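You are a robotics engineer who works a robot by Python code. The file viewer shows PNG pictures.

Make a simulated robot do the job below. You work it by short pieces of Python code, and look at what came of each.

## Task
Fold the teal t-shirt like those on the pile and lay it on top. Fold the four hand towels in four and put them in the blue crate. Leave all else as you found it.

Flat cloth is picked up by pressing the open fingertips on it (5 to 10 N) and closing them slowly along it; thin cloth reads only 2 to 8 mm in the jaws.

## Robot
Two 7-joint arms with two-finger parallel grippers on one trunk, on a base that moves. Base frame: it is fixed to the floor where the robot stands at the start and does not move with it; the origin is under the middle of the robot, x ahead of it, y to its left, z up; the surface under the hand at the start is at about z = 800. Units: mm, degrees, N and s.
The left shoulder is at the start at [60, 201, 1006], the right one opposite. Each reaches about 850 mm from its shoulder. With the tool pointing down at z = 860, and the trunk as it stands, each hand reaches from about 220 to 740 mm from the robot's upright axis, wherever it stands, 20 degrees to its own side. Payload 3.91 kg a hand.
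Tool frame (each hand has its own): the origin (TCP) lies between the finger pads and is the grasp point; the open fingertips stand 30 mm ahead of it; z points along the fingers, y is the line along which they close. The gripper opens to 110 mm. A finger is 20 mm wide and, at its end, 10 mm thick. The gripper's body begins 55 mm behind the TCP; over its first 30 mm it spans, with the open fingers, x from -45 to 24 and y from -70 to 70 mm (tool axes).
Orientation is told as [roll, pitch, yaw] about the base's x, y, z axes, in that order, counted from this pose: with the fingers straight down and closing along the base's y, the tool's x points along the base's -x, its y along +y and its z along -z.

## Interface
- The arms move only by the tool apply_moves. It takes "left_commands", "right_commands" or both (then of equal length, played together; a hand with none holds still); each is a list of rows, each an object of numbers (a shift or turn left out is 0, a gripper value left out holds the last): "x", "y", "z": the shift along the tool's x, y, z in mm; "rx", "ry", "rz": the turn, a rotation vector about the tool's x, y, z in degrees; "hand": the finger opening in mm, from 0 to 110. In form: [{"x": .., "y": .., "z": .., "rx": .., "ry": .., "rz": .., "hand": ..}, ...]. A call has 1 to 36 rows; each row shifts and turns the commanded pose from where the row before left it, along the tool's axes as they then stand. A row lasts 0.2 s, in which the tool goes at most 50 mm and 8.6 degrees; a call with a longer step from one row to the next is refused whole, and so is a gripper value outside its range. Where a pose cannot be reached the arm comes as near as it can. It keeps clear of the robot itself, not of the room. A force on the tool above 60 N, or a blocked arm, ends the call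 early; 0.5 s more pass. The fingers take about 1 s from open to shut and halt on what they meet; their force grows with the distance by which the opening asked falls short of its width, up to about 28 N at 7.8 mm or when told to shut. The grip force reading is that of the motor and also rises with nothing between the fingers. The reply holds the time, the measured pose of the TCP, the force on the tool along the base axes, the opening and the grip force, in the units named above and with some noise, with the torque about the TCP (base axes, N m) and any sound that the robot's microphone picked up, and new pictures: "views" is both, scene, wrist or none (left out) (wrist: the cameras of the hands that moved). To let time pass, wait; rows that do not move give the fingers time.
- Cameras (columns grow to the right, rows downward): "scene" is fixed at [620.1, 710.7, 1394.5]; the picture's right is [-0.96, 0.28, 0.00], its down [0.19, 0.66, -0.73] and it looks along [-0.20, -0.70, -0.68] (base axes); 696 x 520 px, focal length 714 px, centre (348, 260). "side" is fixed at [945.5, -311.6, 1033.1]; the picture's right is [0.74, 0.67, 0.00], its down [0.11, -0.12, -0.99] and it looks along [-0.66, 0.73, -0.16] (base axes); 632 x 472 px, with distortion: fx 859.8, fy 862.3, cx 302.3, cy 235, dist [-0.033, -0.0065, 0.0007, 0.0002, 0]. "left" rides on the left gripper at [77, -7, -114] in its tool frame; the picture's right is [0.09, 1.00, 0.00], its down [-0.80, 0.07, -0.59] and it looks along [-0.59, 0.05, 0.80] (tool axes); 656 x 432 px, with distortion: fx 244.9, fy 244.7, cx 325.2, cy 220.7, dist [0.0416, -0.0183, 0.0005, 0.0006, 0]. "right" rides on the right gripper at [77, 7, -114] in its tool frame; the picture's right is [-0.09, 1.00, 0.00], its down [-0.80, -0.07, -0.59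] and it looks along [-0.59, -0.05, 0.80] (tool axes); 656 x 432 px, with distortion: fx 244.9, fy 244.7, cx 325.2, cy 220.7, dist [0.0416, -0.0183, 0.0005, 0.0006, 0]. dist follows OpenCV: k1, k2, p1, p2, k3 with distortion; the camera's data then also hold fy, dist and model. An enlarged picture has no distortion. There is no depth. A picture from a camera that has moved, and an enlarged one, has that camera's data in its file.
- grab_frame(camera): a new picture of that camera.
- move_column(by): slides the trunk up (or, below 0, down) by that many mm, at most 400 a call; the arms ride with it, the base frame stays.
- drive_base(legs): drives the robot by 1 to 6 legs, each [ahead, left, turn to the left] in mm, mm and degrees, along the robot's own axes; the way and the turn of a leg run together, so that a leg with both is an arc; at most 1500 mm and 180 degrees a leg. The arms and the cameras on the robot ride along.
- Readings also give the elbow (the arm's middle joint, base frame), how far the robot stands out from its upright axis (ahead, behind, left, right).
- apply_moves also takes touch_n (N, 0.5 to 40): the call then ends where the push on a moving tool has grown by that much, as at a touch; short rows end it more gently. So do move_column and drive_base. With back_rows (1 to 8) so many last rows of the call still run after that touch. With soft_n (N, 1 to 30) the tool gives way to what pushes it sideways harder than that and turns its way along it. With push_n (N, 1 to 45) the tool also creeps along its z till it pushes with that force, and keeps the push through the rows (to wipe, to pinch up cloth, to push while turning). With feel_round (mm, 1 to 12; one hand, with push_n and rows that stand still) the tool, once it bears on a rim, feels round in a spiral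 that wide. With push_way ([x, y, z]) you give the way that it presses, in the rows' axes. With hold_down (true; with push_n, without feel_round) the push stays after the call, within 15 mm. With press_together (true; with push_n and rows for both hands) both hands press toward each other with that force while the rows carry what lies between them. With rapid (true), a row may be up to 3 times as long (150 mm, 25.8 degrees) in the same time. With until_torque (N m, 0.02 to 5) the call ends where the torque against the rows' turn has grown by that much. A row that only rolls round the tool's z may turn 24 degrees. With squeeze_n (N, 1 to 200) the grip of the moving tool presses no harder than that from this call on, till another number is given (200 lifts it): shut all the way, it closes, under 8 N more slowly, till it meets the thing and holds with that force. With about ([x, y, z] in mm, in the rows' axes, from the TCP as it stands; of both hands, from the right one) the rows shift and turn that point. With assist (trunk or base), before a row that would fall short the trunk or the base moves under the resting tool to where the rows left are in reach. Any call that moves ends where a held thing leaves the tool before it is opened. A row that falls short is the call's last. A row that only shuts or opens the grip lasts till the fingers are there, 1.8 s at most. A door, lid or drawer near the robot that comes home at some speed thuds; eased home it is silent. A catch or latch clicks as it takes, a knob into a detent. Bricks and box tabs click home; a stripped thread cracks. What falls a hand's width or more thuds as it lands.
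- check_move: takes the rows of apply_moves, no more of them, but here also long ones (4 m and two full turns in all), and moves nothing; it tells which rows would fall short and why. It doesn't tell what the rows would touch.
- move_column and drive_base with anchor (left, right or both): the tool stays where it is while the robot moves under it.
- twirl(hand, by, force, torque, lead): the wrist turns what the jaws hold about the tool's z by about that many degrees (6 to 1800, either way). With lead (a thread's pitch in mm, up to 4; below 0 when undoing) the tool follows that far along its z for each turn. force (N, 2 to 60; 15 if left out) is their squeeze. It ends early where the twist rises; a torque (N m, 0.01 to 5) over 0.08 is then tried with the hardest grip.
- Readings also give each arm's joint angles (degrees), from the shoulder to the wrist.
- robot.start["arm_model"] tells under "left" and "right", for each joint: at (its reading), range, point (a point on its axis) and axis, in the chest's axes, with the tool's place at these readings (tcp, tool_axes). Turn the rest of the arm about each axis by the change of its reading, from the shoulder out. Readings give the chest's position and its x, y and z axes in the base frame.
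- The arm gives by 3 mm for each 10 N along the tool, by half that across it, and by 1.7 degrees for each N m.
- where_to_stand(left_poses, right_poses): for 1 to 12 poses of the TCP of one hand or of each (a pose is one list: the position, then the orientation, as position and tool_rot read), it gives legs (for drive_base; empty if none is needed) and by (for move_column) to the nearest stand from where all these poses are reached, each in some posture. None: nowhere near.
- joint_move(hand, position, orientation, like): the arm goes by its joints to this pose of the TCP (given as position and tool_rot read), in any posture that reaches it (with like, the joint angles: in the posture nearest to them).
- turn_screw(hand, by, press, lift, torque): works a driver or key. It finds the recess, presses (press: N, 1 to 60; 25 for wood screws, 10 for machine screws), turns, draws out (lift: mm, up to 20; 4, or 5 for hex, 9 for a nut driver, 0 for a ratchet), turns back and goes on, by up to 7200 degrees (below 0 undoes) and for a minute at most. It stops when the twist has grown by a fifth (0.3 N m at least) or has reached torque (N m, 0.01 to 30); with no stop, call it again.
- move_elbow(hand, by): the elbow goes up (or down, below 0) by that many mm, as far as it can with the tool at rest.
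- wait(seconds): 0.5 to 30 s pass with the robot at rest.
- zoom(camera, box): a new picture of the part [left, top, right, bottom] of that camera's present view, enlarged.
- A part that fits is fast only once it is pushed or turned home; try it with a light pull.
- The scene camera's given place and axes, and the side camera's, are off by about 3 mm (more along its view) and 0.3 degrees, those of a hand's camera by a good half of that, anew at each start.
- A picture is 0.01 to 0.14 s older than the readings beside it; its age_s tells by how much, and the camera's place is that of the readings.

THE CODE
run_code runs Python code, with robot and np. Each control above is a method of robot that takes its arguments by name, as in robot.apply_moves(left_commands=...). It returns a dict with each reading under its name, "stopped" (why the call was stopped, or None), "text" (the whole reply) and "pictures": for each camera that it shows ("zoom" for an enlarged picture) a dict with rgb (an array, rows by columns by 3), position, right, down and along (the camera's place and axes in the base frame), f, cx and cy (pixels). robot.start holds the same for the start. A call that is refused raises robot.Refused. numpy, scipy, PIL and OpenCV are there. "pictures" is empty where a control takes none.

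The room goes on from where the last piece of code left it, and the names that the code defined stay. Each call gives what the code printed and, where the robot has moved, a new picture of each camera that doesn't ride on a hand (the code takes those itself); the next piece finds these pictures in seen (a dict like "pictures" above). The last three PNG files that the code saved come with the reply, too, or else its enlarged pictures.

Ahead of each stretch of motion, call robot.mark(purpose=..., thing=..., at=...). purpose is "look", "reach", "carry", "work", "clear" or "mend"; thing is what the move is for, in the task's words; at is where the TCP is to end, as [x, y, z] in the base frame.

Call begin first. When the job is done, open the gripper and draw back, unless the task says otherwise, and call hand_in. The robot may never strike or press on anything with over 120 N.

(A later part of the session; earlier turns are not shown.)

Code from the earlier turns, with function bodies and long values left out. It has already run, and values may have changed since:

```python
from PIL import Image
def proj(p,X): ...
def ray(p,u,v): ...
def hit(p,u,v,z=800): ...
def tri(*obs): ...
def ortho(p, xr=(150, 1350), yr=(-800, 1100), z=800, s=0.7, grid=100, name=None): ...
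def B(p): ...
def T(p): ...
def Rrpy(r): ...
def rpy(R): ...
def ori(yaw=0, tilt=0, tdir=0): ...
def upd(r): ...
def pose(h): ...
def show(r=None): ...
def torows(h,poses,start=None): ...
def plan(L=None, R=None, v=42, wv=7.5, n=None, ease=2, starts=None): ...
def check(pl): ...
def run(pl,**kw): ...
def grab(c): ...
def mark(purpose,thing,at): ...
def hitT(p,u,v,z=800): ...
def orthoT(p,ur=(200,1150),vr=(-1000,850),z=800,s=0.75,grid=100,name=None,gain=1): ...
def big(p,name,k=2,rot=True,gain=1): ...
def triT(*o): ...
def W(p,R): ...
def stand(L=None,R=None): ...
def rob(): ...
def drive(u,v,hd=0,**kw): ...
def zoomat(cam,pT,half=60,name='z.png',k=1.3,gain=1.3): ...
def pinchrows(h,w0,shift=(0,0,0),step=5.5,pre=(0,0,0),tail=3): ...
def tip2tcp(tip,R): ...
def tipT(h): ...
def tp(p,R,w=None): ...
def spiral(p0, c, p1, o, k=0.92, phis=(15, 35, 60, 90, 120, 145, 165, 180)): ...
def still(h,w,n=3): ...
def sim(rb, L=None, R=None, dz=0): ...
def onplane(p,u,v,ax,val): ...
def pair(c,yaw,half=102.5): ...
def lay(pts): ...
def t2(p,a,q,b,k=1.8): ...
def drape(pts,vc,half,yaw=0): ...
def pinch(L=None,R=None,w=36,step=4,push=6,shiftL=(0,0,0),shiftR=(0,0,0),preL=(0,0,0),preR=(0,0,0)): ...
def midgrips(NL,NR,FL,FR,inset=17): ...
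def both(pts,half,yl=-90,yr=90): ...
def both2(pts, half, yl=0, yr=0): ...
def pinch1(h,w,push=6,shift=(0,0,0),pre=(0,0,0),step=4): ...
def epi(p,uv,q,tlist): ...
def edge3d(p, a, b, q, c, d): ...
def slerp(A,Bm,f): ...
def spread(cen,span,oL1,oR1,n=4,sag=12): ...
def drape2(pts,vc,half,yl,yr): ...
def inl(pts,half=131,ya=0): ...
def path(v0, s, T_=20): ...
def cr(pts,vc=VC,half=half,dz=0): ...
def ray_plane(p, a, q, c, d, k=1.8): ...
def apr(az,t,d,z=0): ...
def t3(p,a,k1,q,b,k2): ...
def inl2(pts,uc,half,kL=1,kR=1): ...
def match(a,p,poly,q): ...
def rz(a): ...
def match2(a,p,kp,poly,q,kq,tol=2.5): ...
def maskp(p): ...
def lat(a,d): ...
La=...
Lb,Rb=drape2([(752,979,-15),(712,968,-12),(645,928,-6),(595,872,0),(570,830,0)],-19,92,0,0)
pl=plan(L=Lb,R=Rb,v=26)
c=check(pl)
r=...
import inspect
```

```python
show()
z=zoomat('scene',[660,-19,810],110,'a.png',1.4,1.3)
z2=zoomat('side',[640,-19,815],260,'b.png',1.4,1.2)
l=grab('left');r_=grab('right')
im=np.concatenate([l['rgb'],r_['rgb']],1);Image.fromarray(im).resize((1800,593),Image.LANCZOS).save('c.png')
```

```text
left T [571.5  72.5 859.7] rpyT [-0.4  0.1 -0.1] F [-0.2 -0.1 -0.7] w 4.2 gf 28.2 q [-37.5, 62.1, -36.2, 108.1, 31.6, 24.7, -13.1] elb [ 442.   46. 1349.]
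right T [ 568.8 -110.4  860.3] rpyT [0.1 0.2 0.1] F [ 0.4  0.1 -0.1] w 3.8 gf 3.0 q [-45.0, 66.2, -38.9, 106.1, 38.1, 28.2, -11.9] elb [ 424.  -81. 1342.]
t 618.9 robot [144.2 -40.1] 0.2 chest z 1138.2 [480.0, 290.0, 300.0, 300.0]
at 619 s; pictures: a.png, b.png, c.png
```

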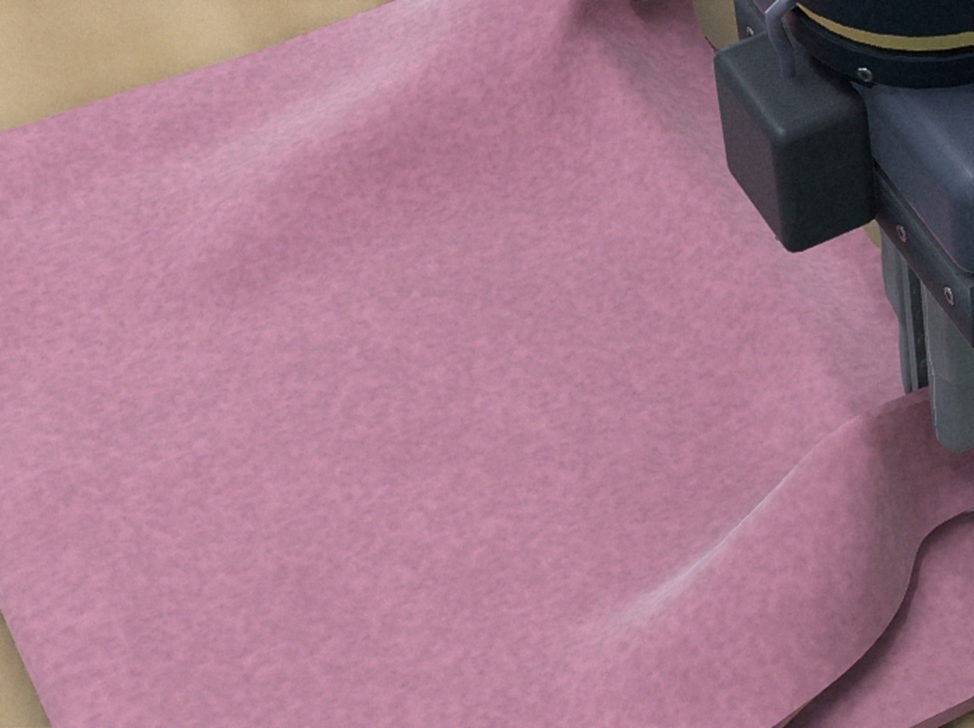

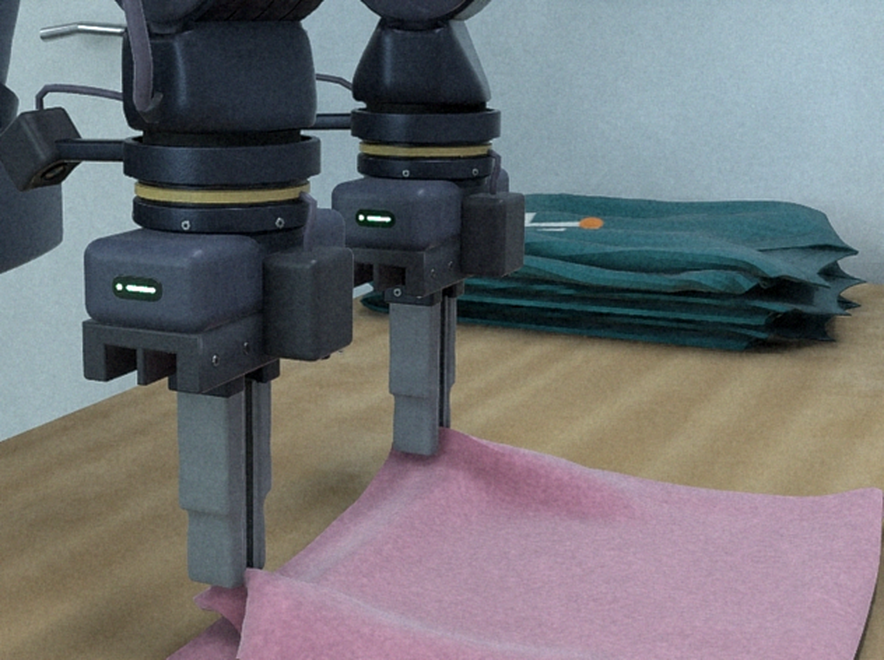

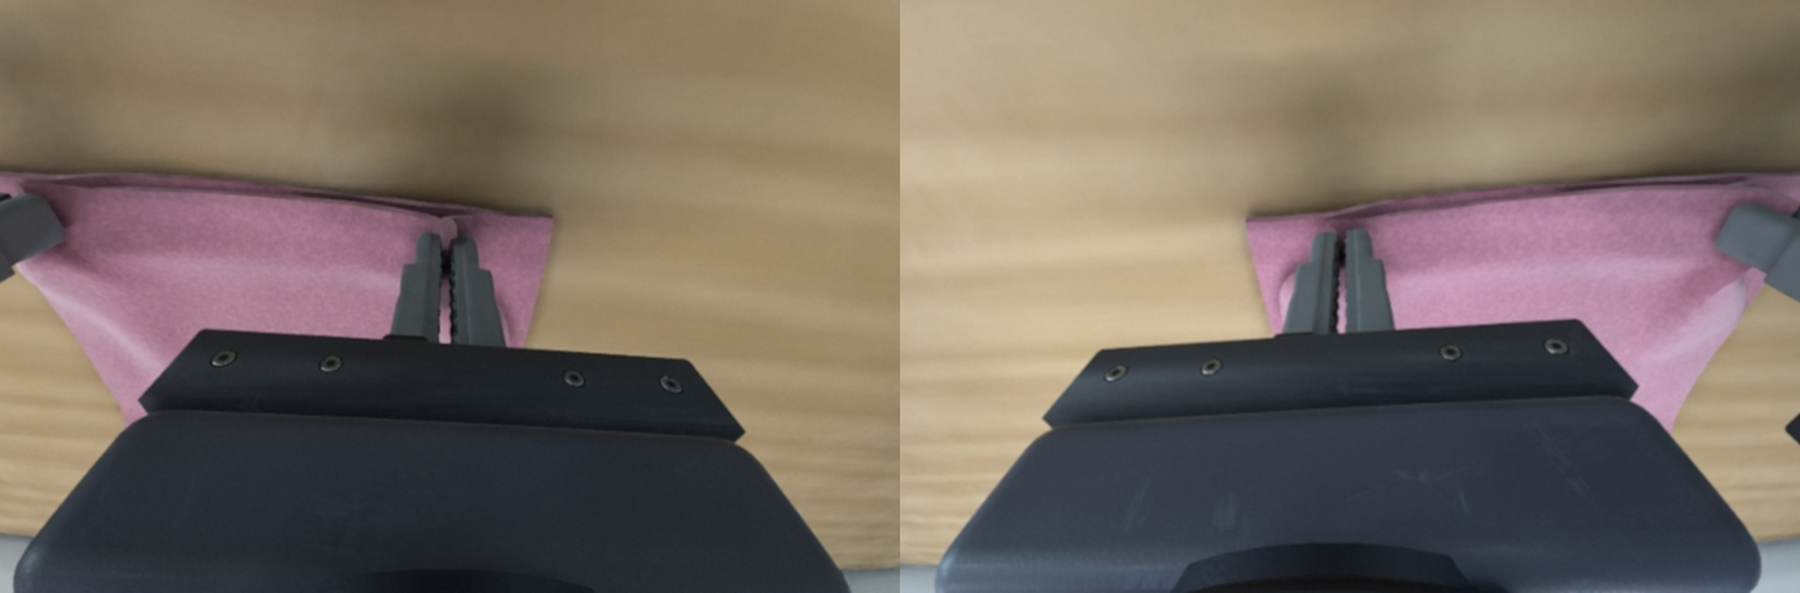

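```python
z=zoomat('scene',[640,-19,810],190,'a.png',1.4,1.3)
s=grab('side');big(s,'b.png',2,gain=1.2)
```

```text
at 619 s; pictures: a.png, b.png
```

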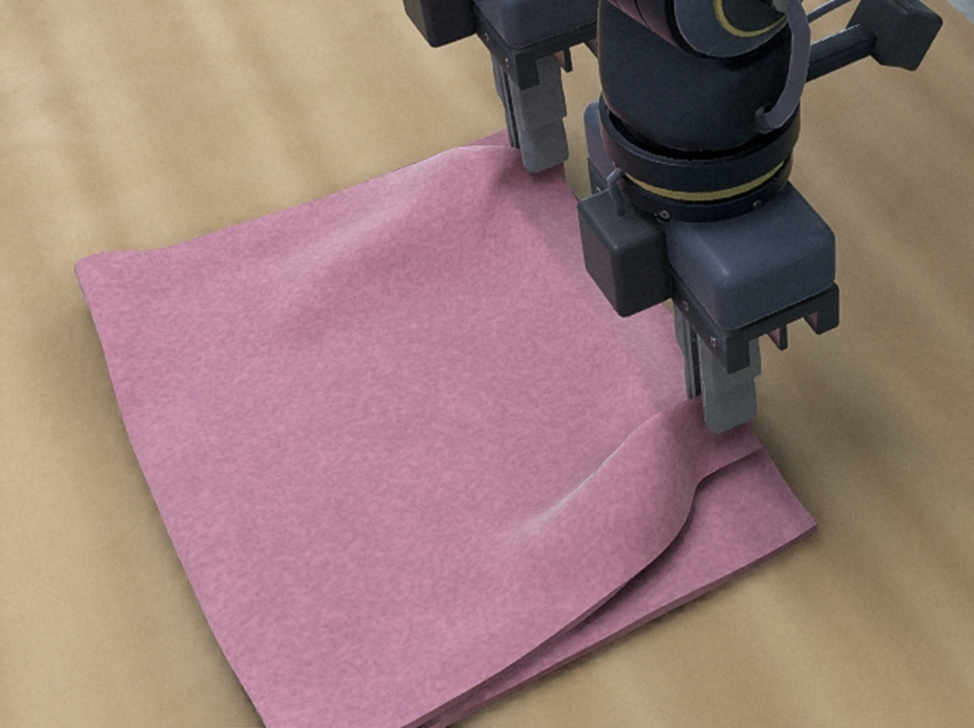

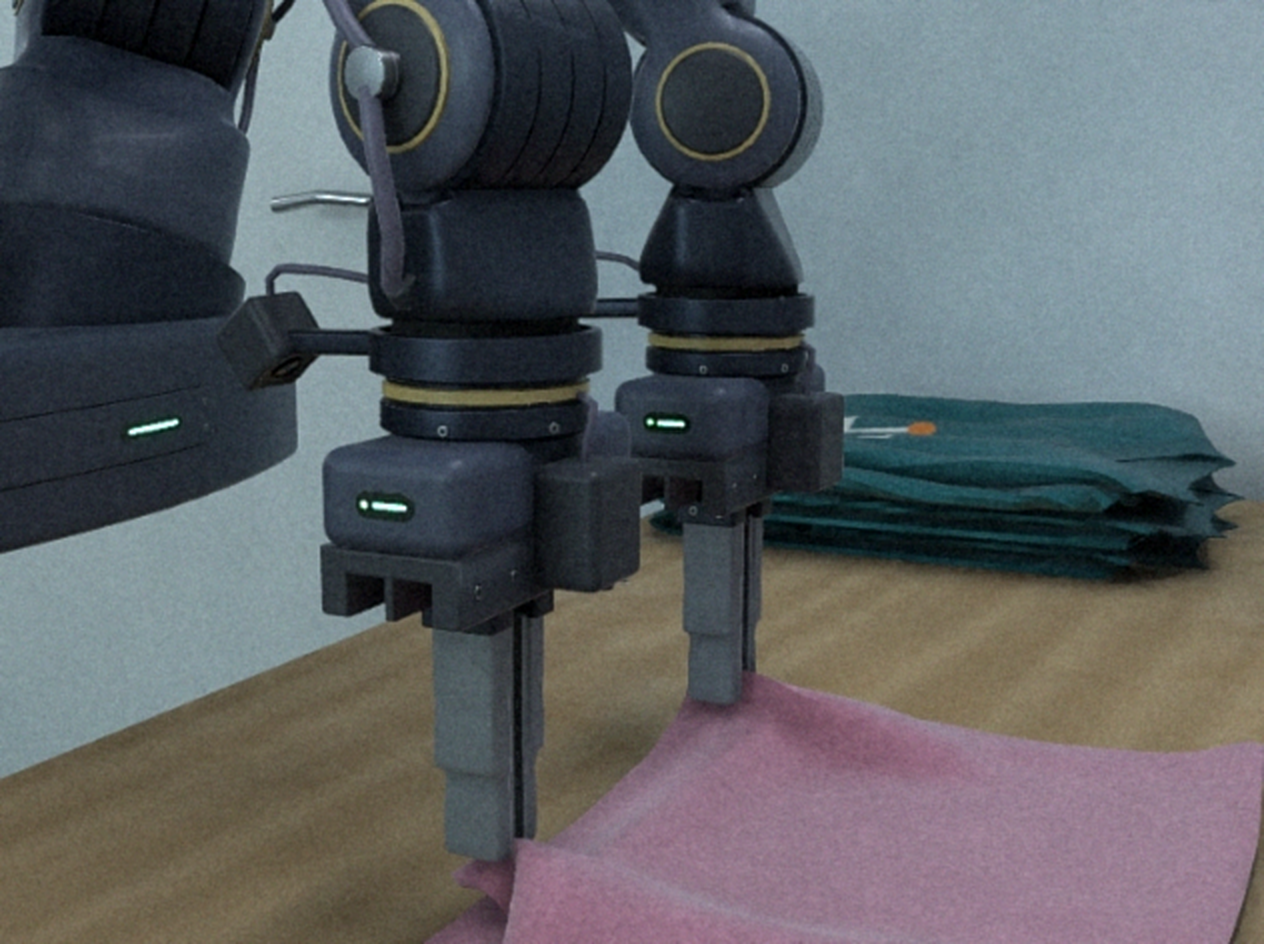

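```python
mark('clear','pink towel',[660,70,925])
pl=plan(L=[tp([571,86,826],ori(0),36)],R=[tp([569,-124,826],ori(0),36)],n=5,ease=0)
for h in pl:
    for row,w in zip(pl[h],[14,20,26,32,36]): row['hand']=float(w)
    pl[h]+= [dict(x=0.,y=0.,z=0.,rx=0.,ry=0.,rz=0.)]*2
sL=(B(tip2tcp([571,86,826],ori(0))),ori(0)); sR=(B(tip2tcp([569,-124,826],ori(0))),ori(0))
p2=plan(L=[tp([574,88,865],ori(0),44),tp([660,80,895],ori(0),46)],R=[tp([569,-125,865],ori(0),44),tp([570,-120,895],ori(0),46)],v=32,starts={'left':sL,'right':sR})
for h in pl: pl[h]+=p2[h]
c=check(pl)
if 'every row' in c['text']:
    r=run(pl);show(r)
z=zoomat('scene',[660,-19,810],190,'a.png',1.4,1.3)
s=grab('side');big(s,'b.png',2,gain=1.2)
l=grab('left');r_=grab('right')
im=np.concatenate([l['rgb'],r_['rgb']],1);Image.fromarray(im).resize((1800,593),Image.LANCZOS).save('c.png')
```

```text
14 rows: every row is in reach
left T [659.3  80.  925.7] rpyT [ 0.5 -0.1  0.2] F [-0.4 -0.1 -0.7] w 46.2 gf 0.1 q [-38.7, 62.0, -45.3, 90.1, 27.1, 44.9, -8.8] elb [ 438.   42. 1352.]
right T [ 569.7 -120.   924.5] rpyT [-0.   0.1  0.1] F [ 0.4 -0.2 -0.1] w 46.9 gf 0.1 q [-51.1, 58.3, -45.9, 108.1, 33.2, 36.2, -9.2] elb [ 386.  -91. 1382.]
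t 622.3 robot [144.2 -40.1] 0.2 chest z 1138.6 [560.0, 290.0, 300.0, 300.0]
at 622 s; pictures: scene, side, a.png, b.png, c.png
```

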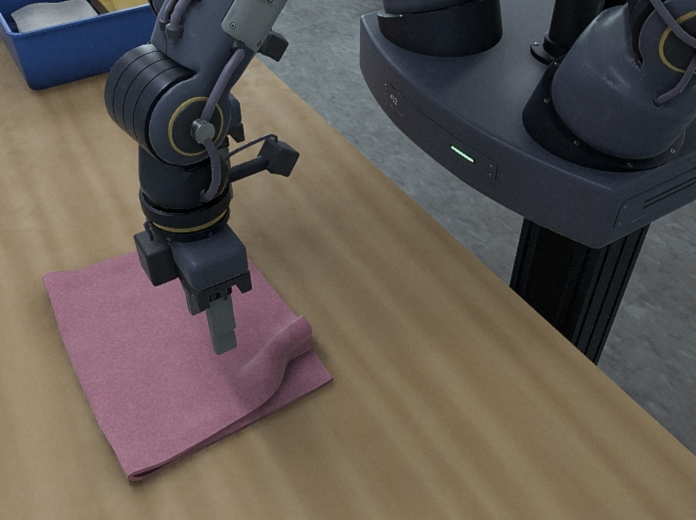

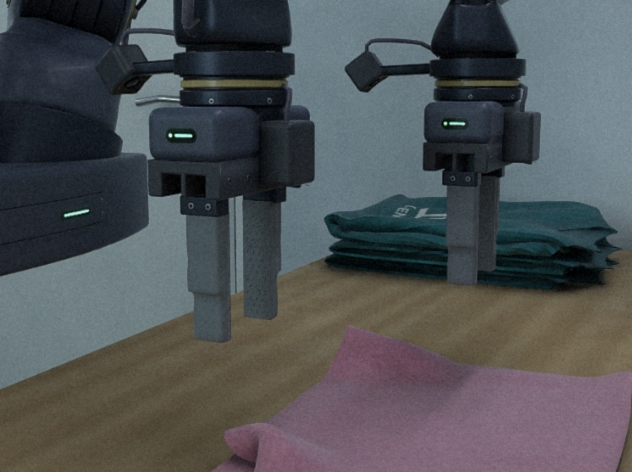

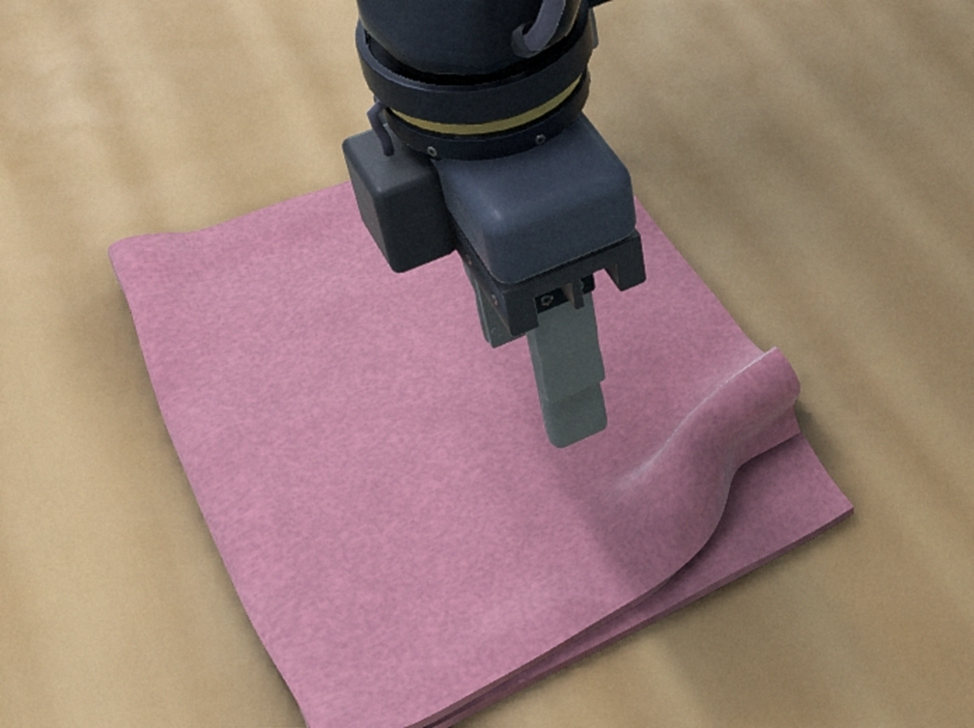

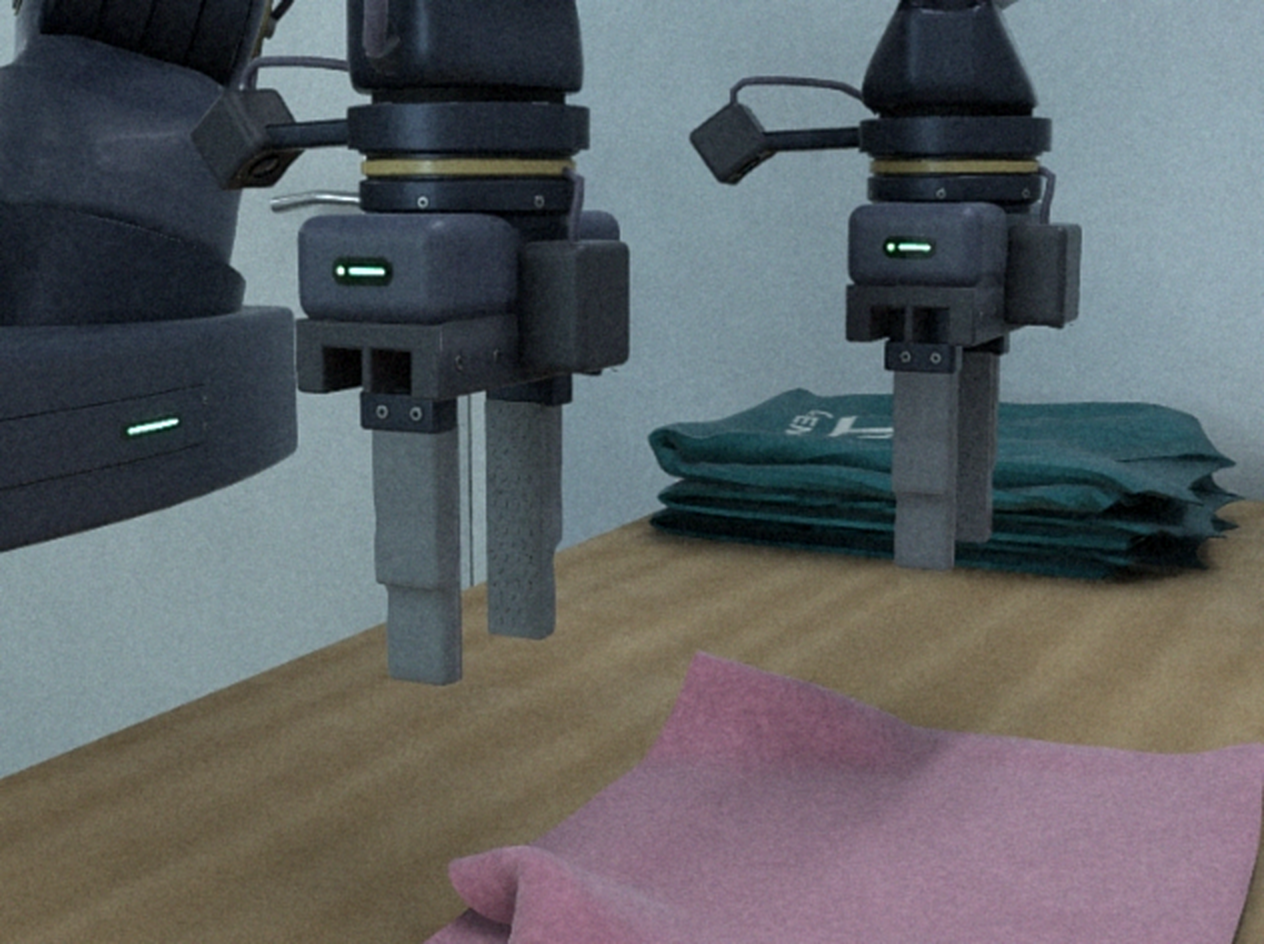

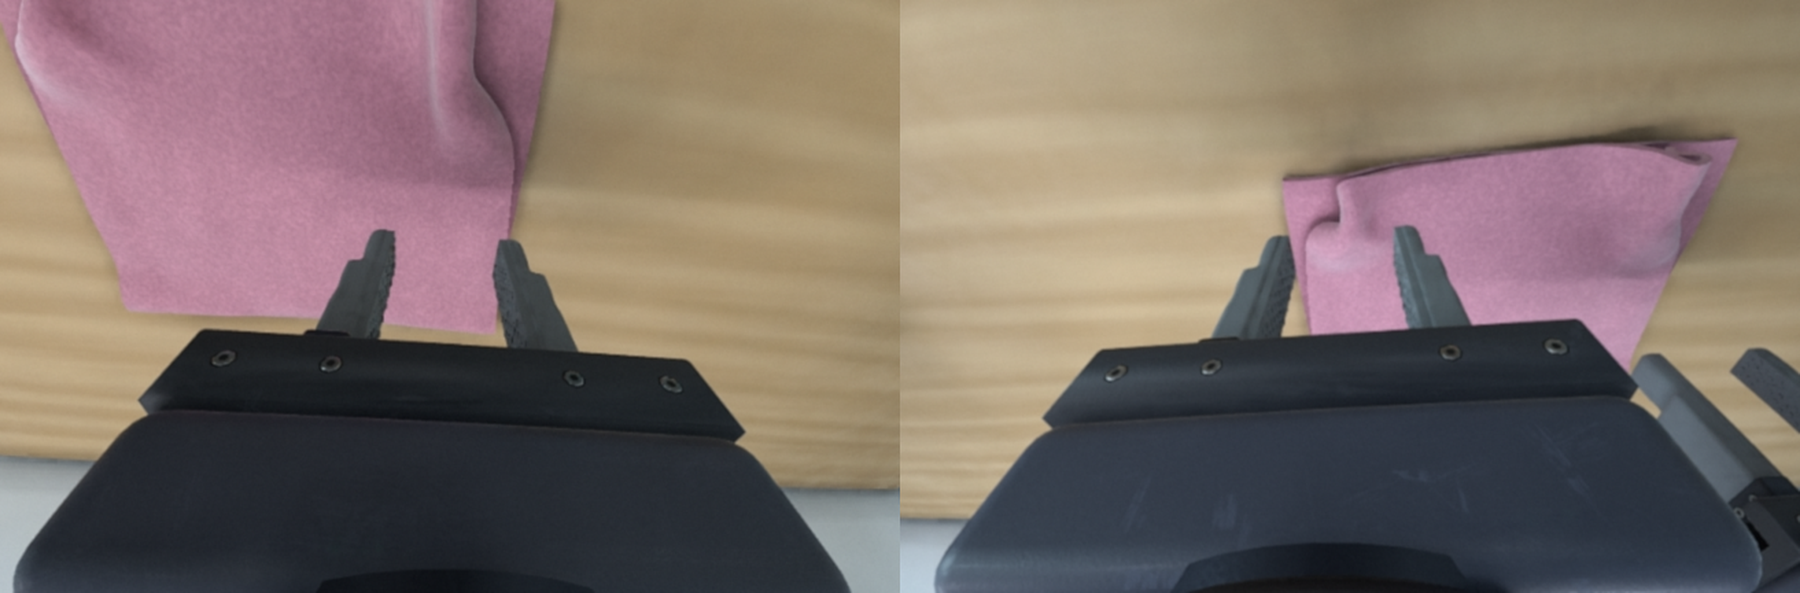

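```python
z=zoomat('scene',[590,85,820],60,'a.png',1.4,1.3)
zr=zoomat('right',[590,-125,815],70,'b.png',1.4,1.3)
zr2=zoomat('right',[580,85,825],60,'c.png',1.4,1.3)
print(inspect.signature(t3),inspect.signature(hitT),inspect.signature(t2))
```

```text
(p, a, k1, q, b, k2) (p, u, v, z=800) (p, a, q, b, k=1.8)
at 622 s; pictures: a.png, b.png, c.png
```

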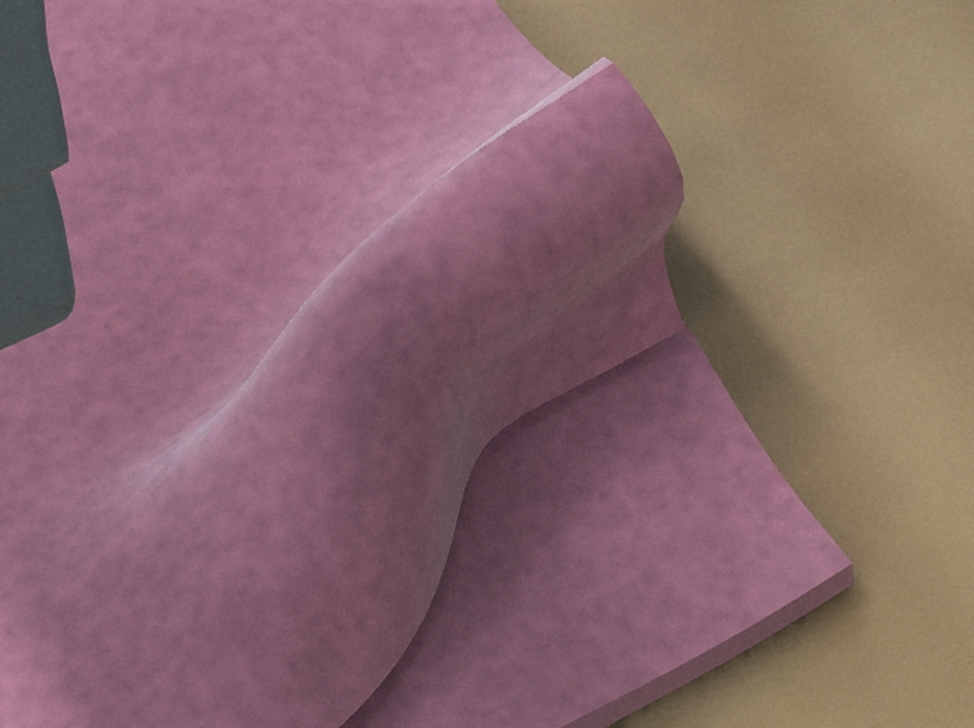

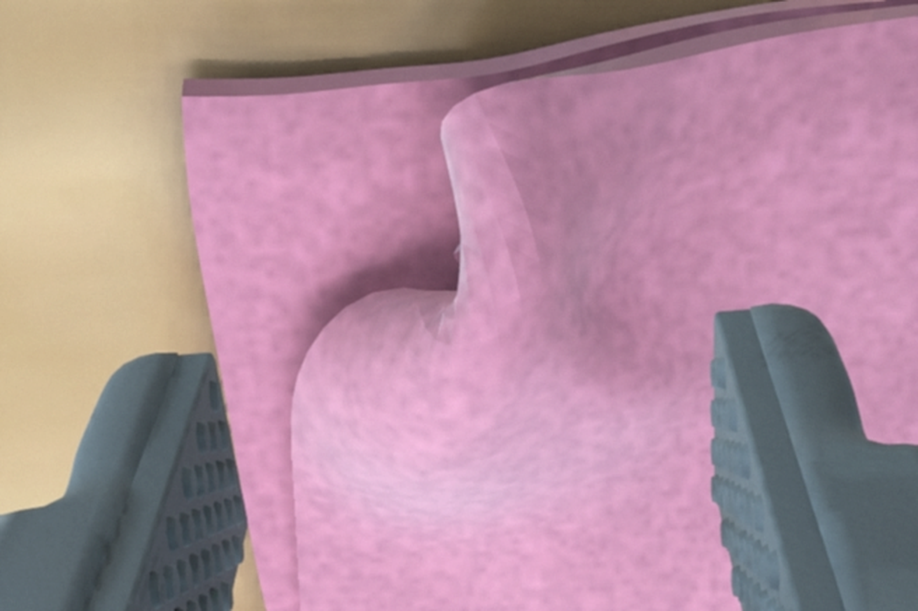

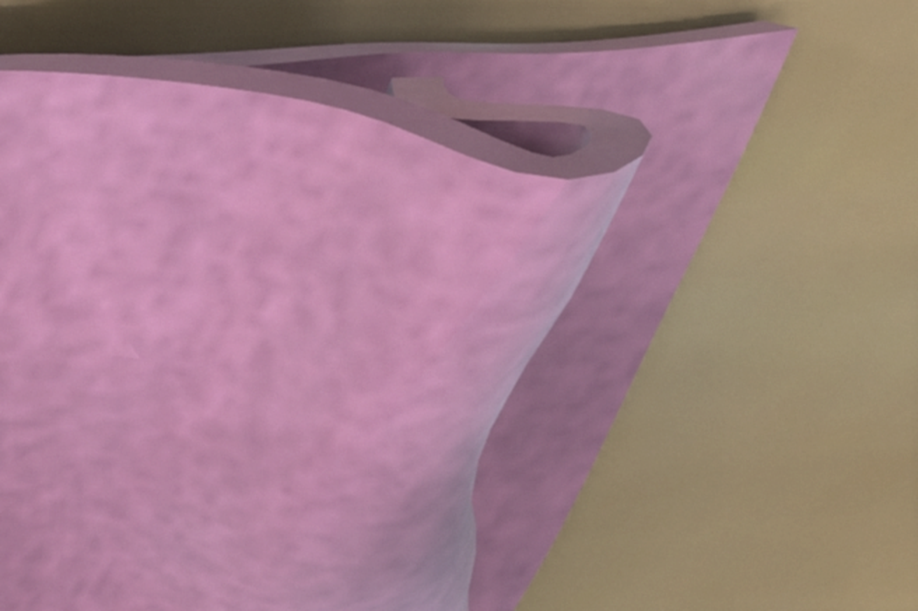

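```python
zs=robot.zoom(camera='side',box=[200,352,360,472])['pictures']['zoom'];big(zs,'a.png',1.5,gain=1.4)
zl=robot.zoom(camera='left',box=[290,0,440,110])['pictures']['zoom'];big(zl,'b.png',1.5,gain=1.2)
orthoT(grab('right'),(520,720),(-200,160),z=808,s=2.6,grid=20,name='c.png',gain=1.1)
print(zs['rgb'].shape,zl['rgb'].shape,z['rgb'].shape,zr['rgb'].shape)
```

```text
(472, 632, 3) (437, 656, 3) (520, 696, 3) (437, 656, 3)
at 622 s; pictures: a.png, b.png, c.png
```

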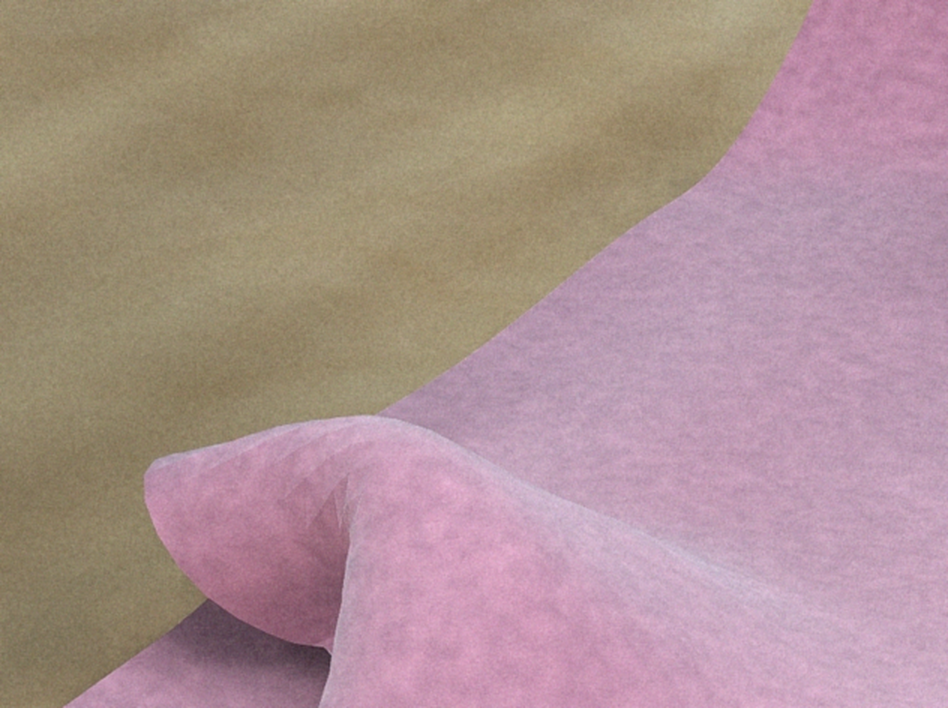

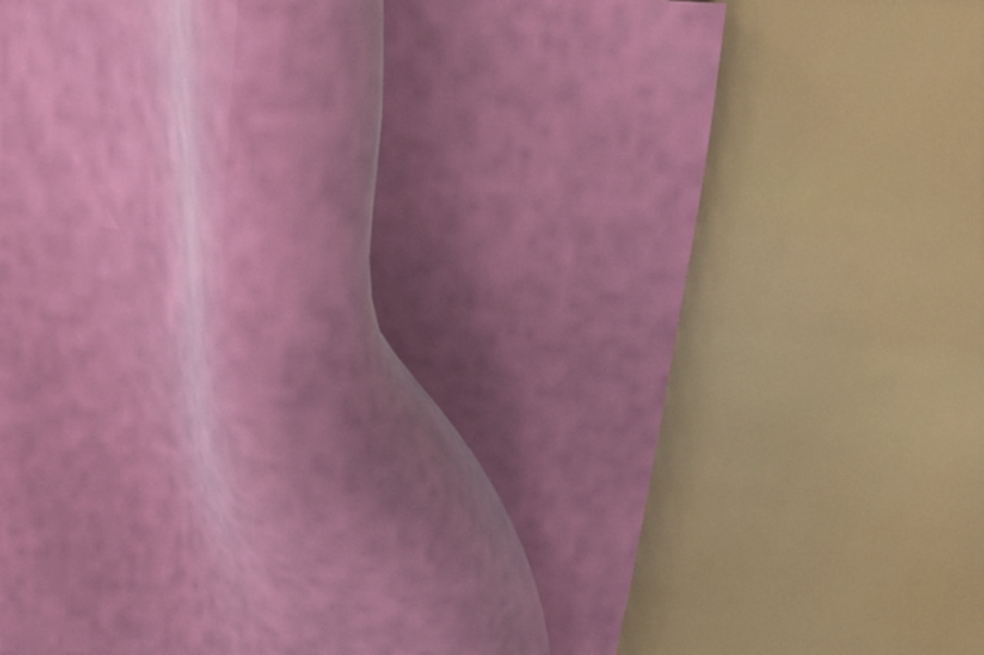

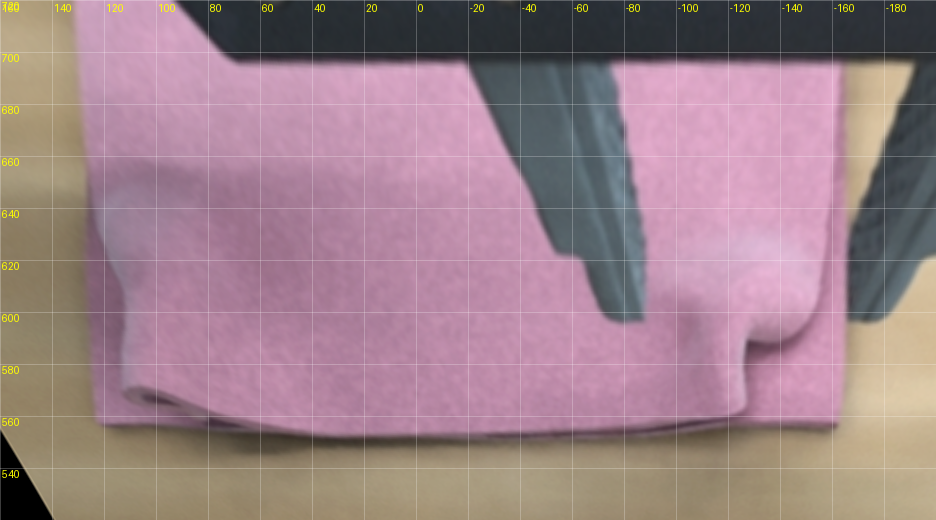

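```python
print('L foot corner',t3(z,(688,325),1.4,zr2,(415,80),1.4))
print('L hairpin top',t3(z,(605,62),1.4,zr2,(570,175),1.4))
print('L hairpin outer',t3(z,(682,190),1.4,zr2,(640,122),1.4))
print('L bottom corner',t3(z,(852,565),1.4,zr2,(795,30),1.4))
for px in [(688,325),(600,372),(490,435)]: print('foot',hitT(z,px[0]/1.4,px[1]/1.4,808))
print('R tip',t3(zs,(328,648),1.5,zr,(457,250),1.4))
print('R near lobe',t3(zs,(148,470),1.5,zr,(447,115),1.4))
print('R valley top',t3(zs,(345,480),1.5,zr,(445,318),1.4))
print('R bottom corner',hitT(zr,184/1.4,96/1.4,805))
```

```text
L foot corner (array([560. ,  83.1, 808. ]), array([0.8, 0.8]))
L hairpin top (array([560.6,  68.7, 846.3]), array([2.4, 2.4]))
L hairpin outer (array([559.1,  83.9, 835.2]), array([1.8, 1.8]))
L bottom corner (array([559.7, 126. , 804.5]), array([1.4, 1.4]))
foot [560.70377905  82.91046566 808.        ]
foot [574.38978122  83.79277839 808.        ]
foot [591.53598173  85.4933786  808.        ]
R tip (array([ 582.8, -124.9,  812.4]), array([1.1, 1.1]))
R near lobe (array([ 559.5, -123.2,  826.7]), array([1.9, 1.9]))
R valley top (array([ 585.3, -126.2,  831.4]), array([1.6, 1.6]))
R bottom corner [ 558.7434717  -162.48946165  805.        ]
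at 622 s; pictures: none, as the robot has not moved
```

```python
mark('work','pink towel',[575,80,848])
pl=plan(L=[tp([600,108,880],ori(0),0),tp([576,110,848],ori(0),0),tp([575,102,824],ori(0),0),tp([575,80,819],ori(0),0)],
        R=[tp([564,-145,880],ori(0),0),tp([562,-152,848],ori(0),0),tp([567,-146,824],ori(0),0),tp([586,-124,821],ori(0),0)],v=18)
c=check(pl)
if 'every row' in c['text']:
    r=run(pl);show(r)
z=zoomat('scene',[590,85,820],60,'a.png',1.4,1.3)
zr=zoomat('right',[586,-125,815],80,'b.png',1.4,1.3)
zl=zoomat('left',[575,80,815],80,'c.png',1.4,1.3)
```

```text
12 rows: every row is in reach
left T [574.6  79.4 848.9] rpyT [-0.3 -0.2 -0.2] F [-0.1  0.  -0.8] w 0.0 gf 22.3 q [-35.2, 63.3, -35.3, 107.5, 32.0, 23.1, -14.7] elb [ 452.   51. 1342.]
right T [ 586.4 -123.8  851.4] rpyT [-0.  -0.3  0.1] F [ 0.3 -0.2 -0.1] w 0.0 gf 20.3 q [-41.7, 67.4, -38.9, 103.4, 37.7, 28.0, -13.6] elb [ 438.  -90. 1332.]
t 625.0 robot [144.2 -40.1] 0.2 chest z 1138.7 [490.0, 290.0, 300.0, 300.0]
at 625 s; pictures: scene, side, a.png, b.png, c.png
```

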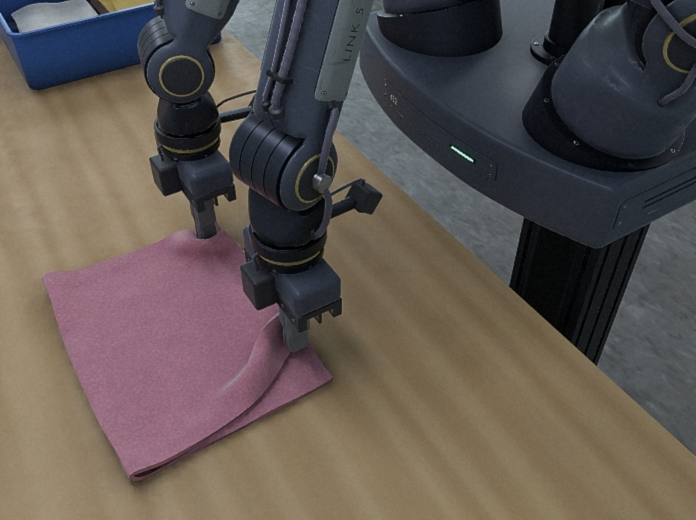

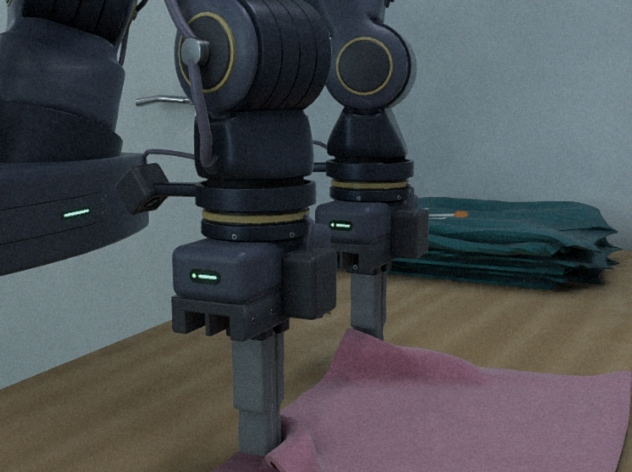

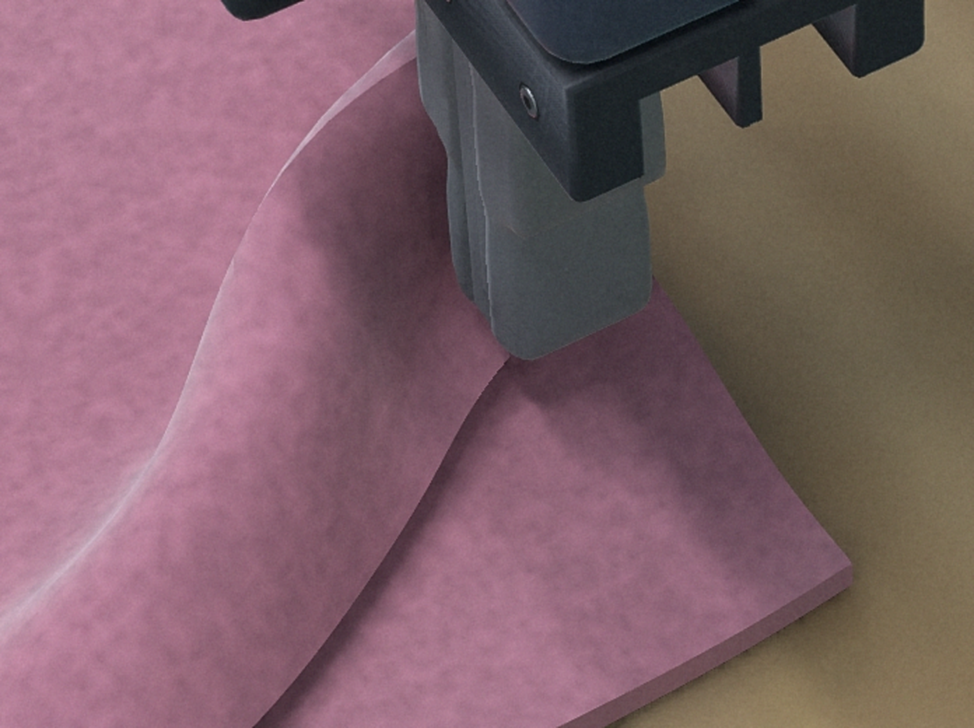

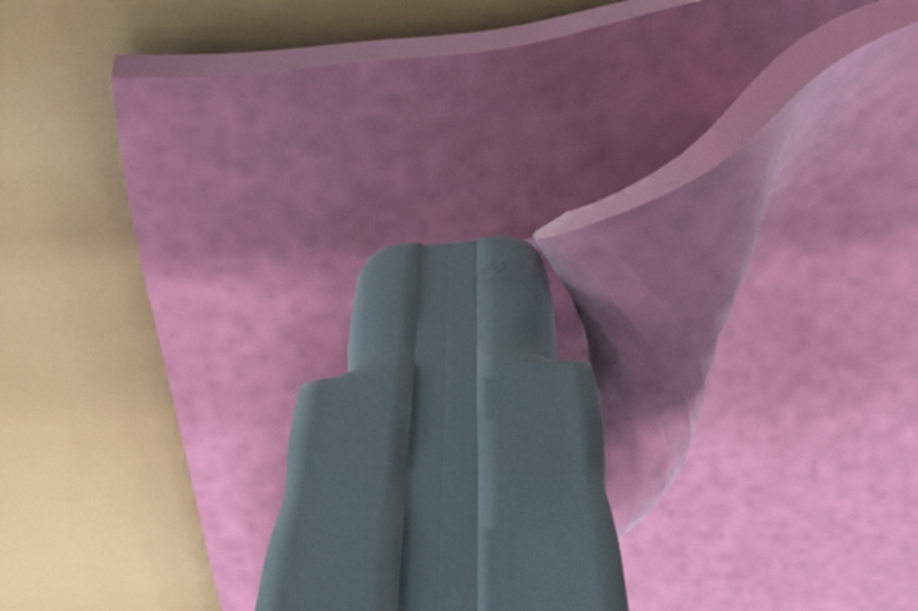

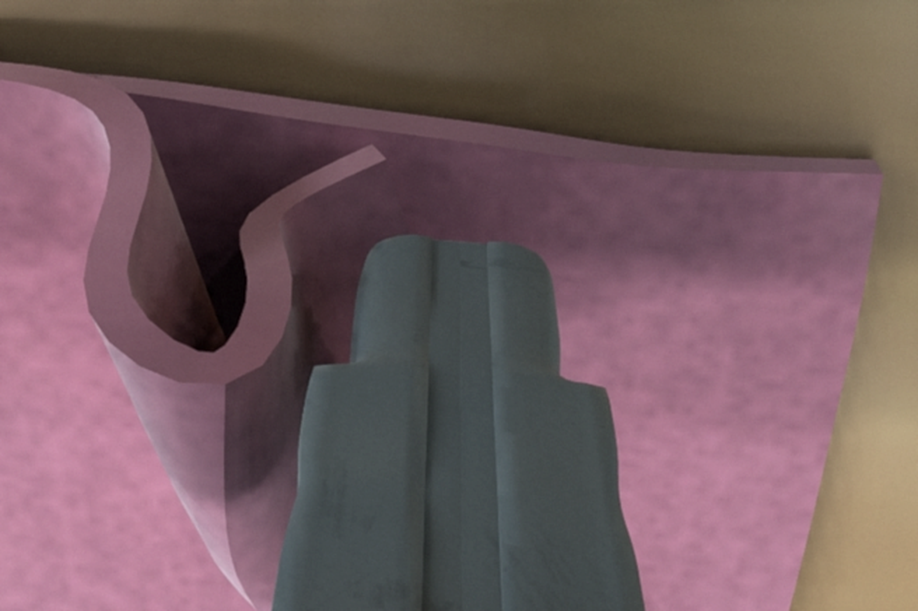

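```python
for px in [(510,355),(440,470),(350,610),(255,728)]: print('L edge',hitT(z,px[0]/1.4,px[1]/1.4,808).round(1))
print('L tip',hitT(zl,380/1.4,152/1.4,808).round(1), 'knee',hitT(zl,285/1.4,215/1.4,812).round(1))
for zz in (808,815,821): print('R tip',hitT(zr,536/1.4,236/1.4,zz).round(1))
zs=robot.zoom(camera='side',box=[200,382,320,472])['pictures']['zoom'];big(zs,'a.png',1.5,gain=1.5)
z2=zoomat('scene',[595,-120,820],45,'b.png',1.4,1.4)
zl2=zoomat('left',[586,-115,820],55,'c.png',1.4,1.4)
```

```text
L edge [583.   75.1 808. ]
L edge [599.7  87.2 808. ]
L edge [619.7 100.9 808. ]
L edge [637.9 110.9 808. ]
L tip [559.5  69.3 808. ] knee [566.4  58.9 812. ]
R tip [ 580.8 -115.6  808. ]
R tip [ 577.6 -115.6  815. ]
R tip [ 574.9 -115.7  821. ]
at 625 s; pictures: a.png, b.png, c.png
```

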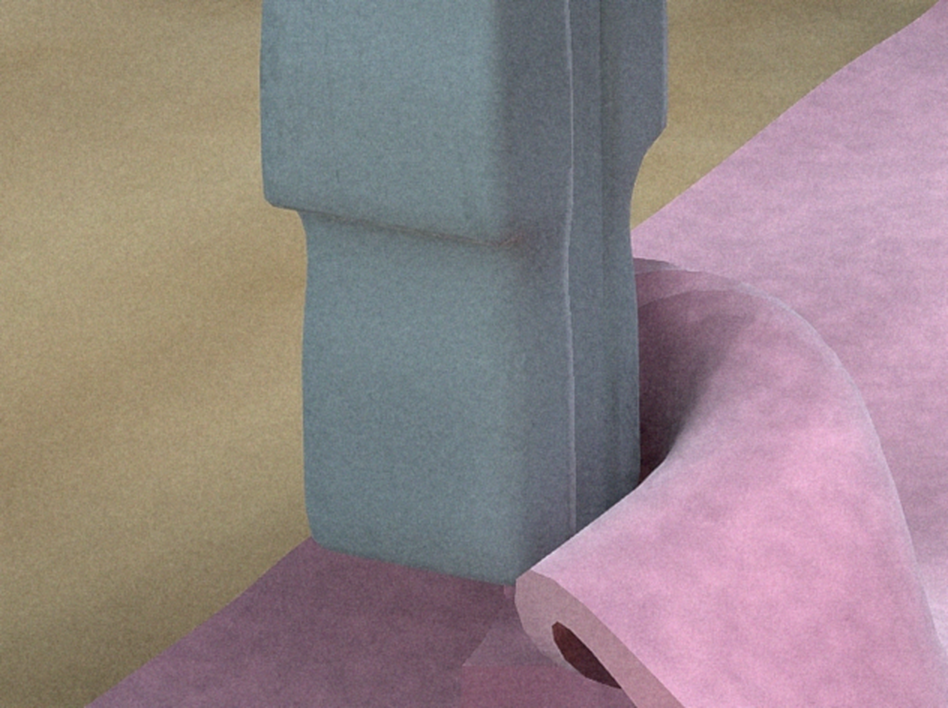

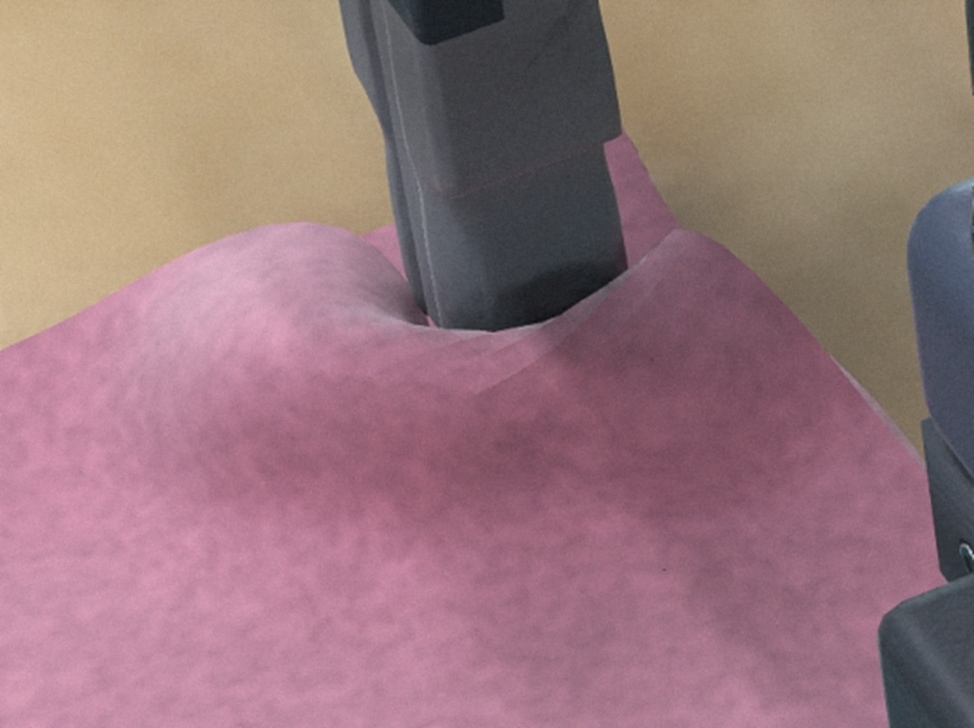

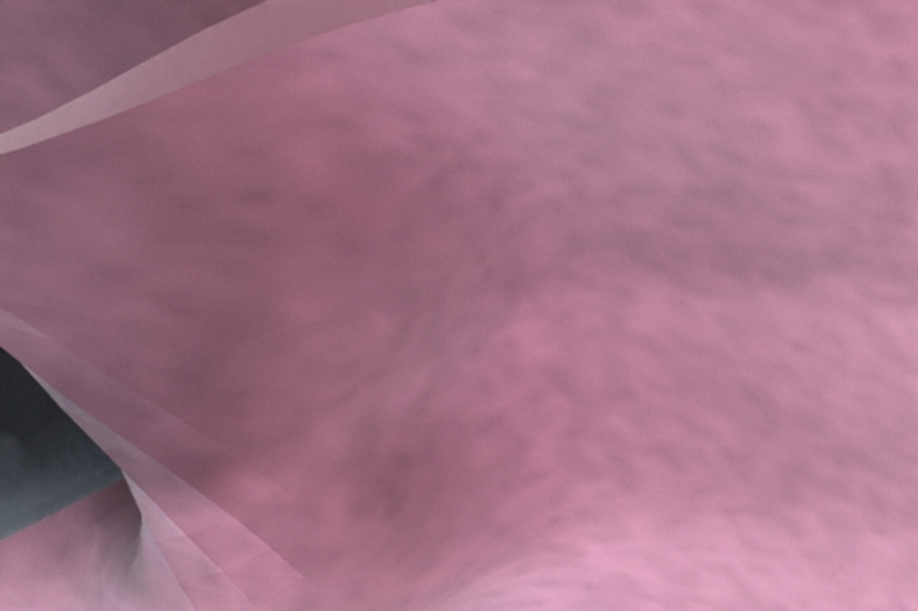

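```python
for px in [(463,665),(620,690),(510,595)]:
    print(px,[hitT(zs,px[0]/1.5,px[1]/1.5,zz).round(1) for zz in (808,811,815)])
print('lobe',t3(zs,(525,575),1.5,z2,(305,224),1.4))
for P in [(576,-134,821),(596,-134,821),(596,-114,821)]: print(P,proj(zs,B(P))*1.5)
zl2=robot.zoom(camera='left',box=[0,110,150,210])['pictures']['zoom'];big(zl2,'c.png',1.4,gain=1.5)
zr2=robot.zoom(camera='right',box=[270,120,390,200])['pictures']['zoom'];big(zr2,'b.png',1.4,gain=1.8)
zs2=robot.zoom(camera='side',box=[245,430,301,472])['pictures']['zoom'];big(zs2,'a.png',1.2,gain=1.9)
```

```text
(463, 665) [array([ 583.6, -120.1,  808. ]), array([ 586.8, -125.8,  811. ]), array([ 591.2, -133.5,  815. ])]
(620, 690) [array([ 596.6, -118.6,  808. ]), array([ 599.7, -124.3,  811. ]), array([ 603.8, -132. ,  815. ])]
(510, 595) [array([ 580.5, -107. ,  808. ]), array([ 583.8, -112.9,  811. ]), array([ 588.2, -120.8,  815. ])]
lobe (array([ 604.9, -145.6,  828.7]), array([1.6, 1.6]))
(576, -134, 821) [285.05454887 555.50693518]
(596, -134, 821) [515.03310677 604.71077554]
(596, -114, 821) [640.18372302 507.81199951]
at 625 s; pictures: c.png, b.png, a.png
```

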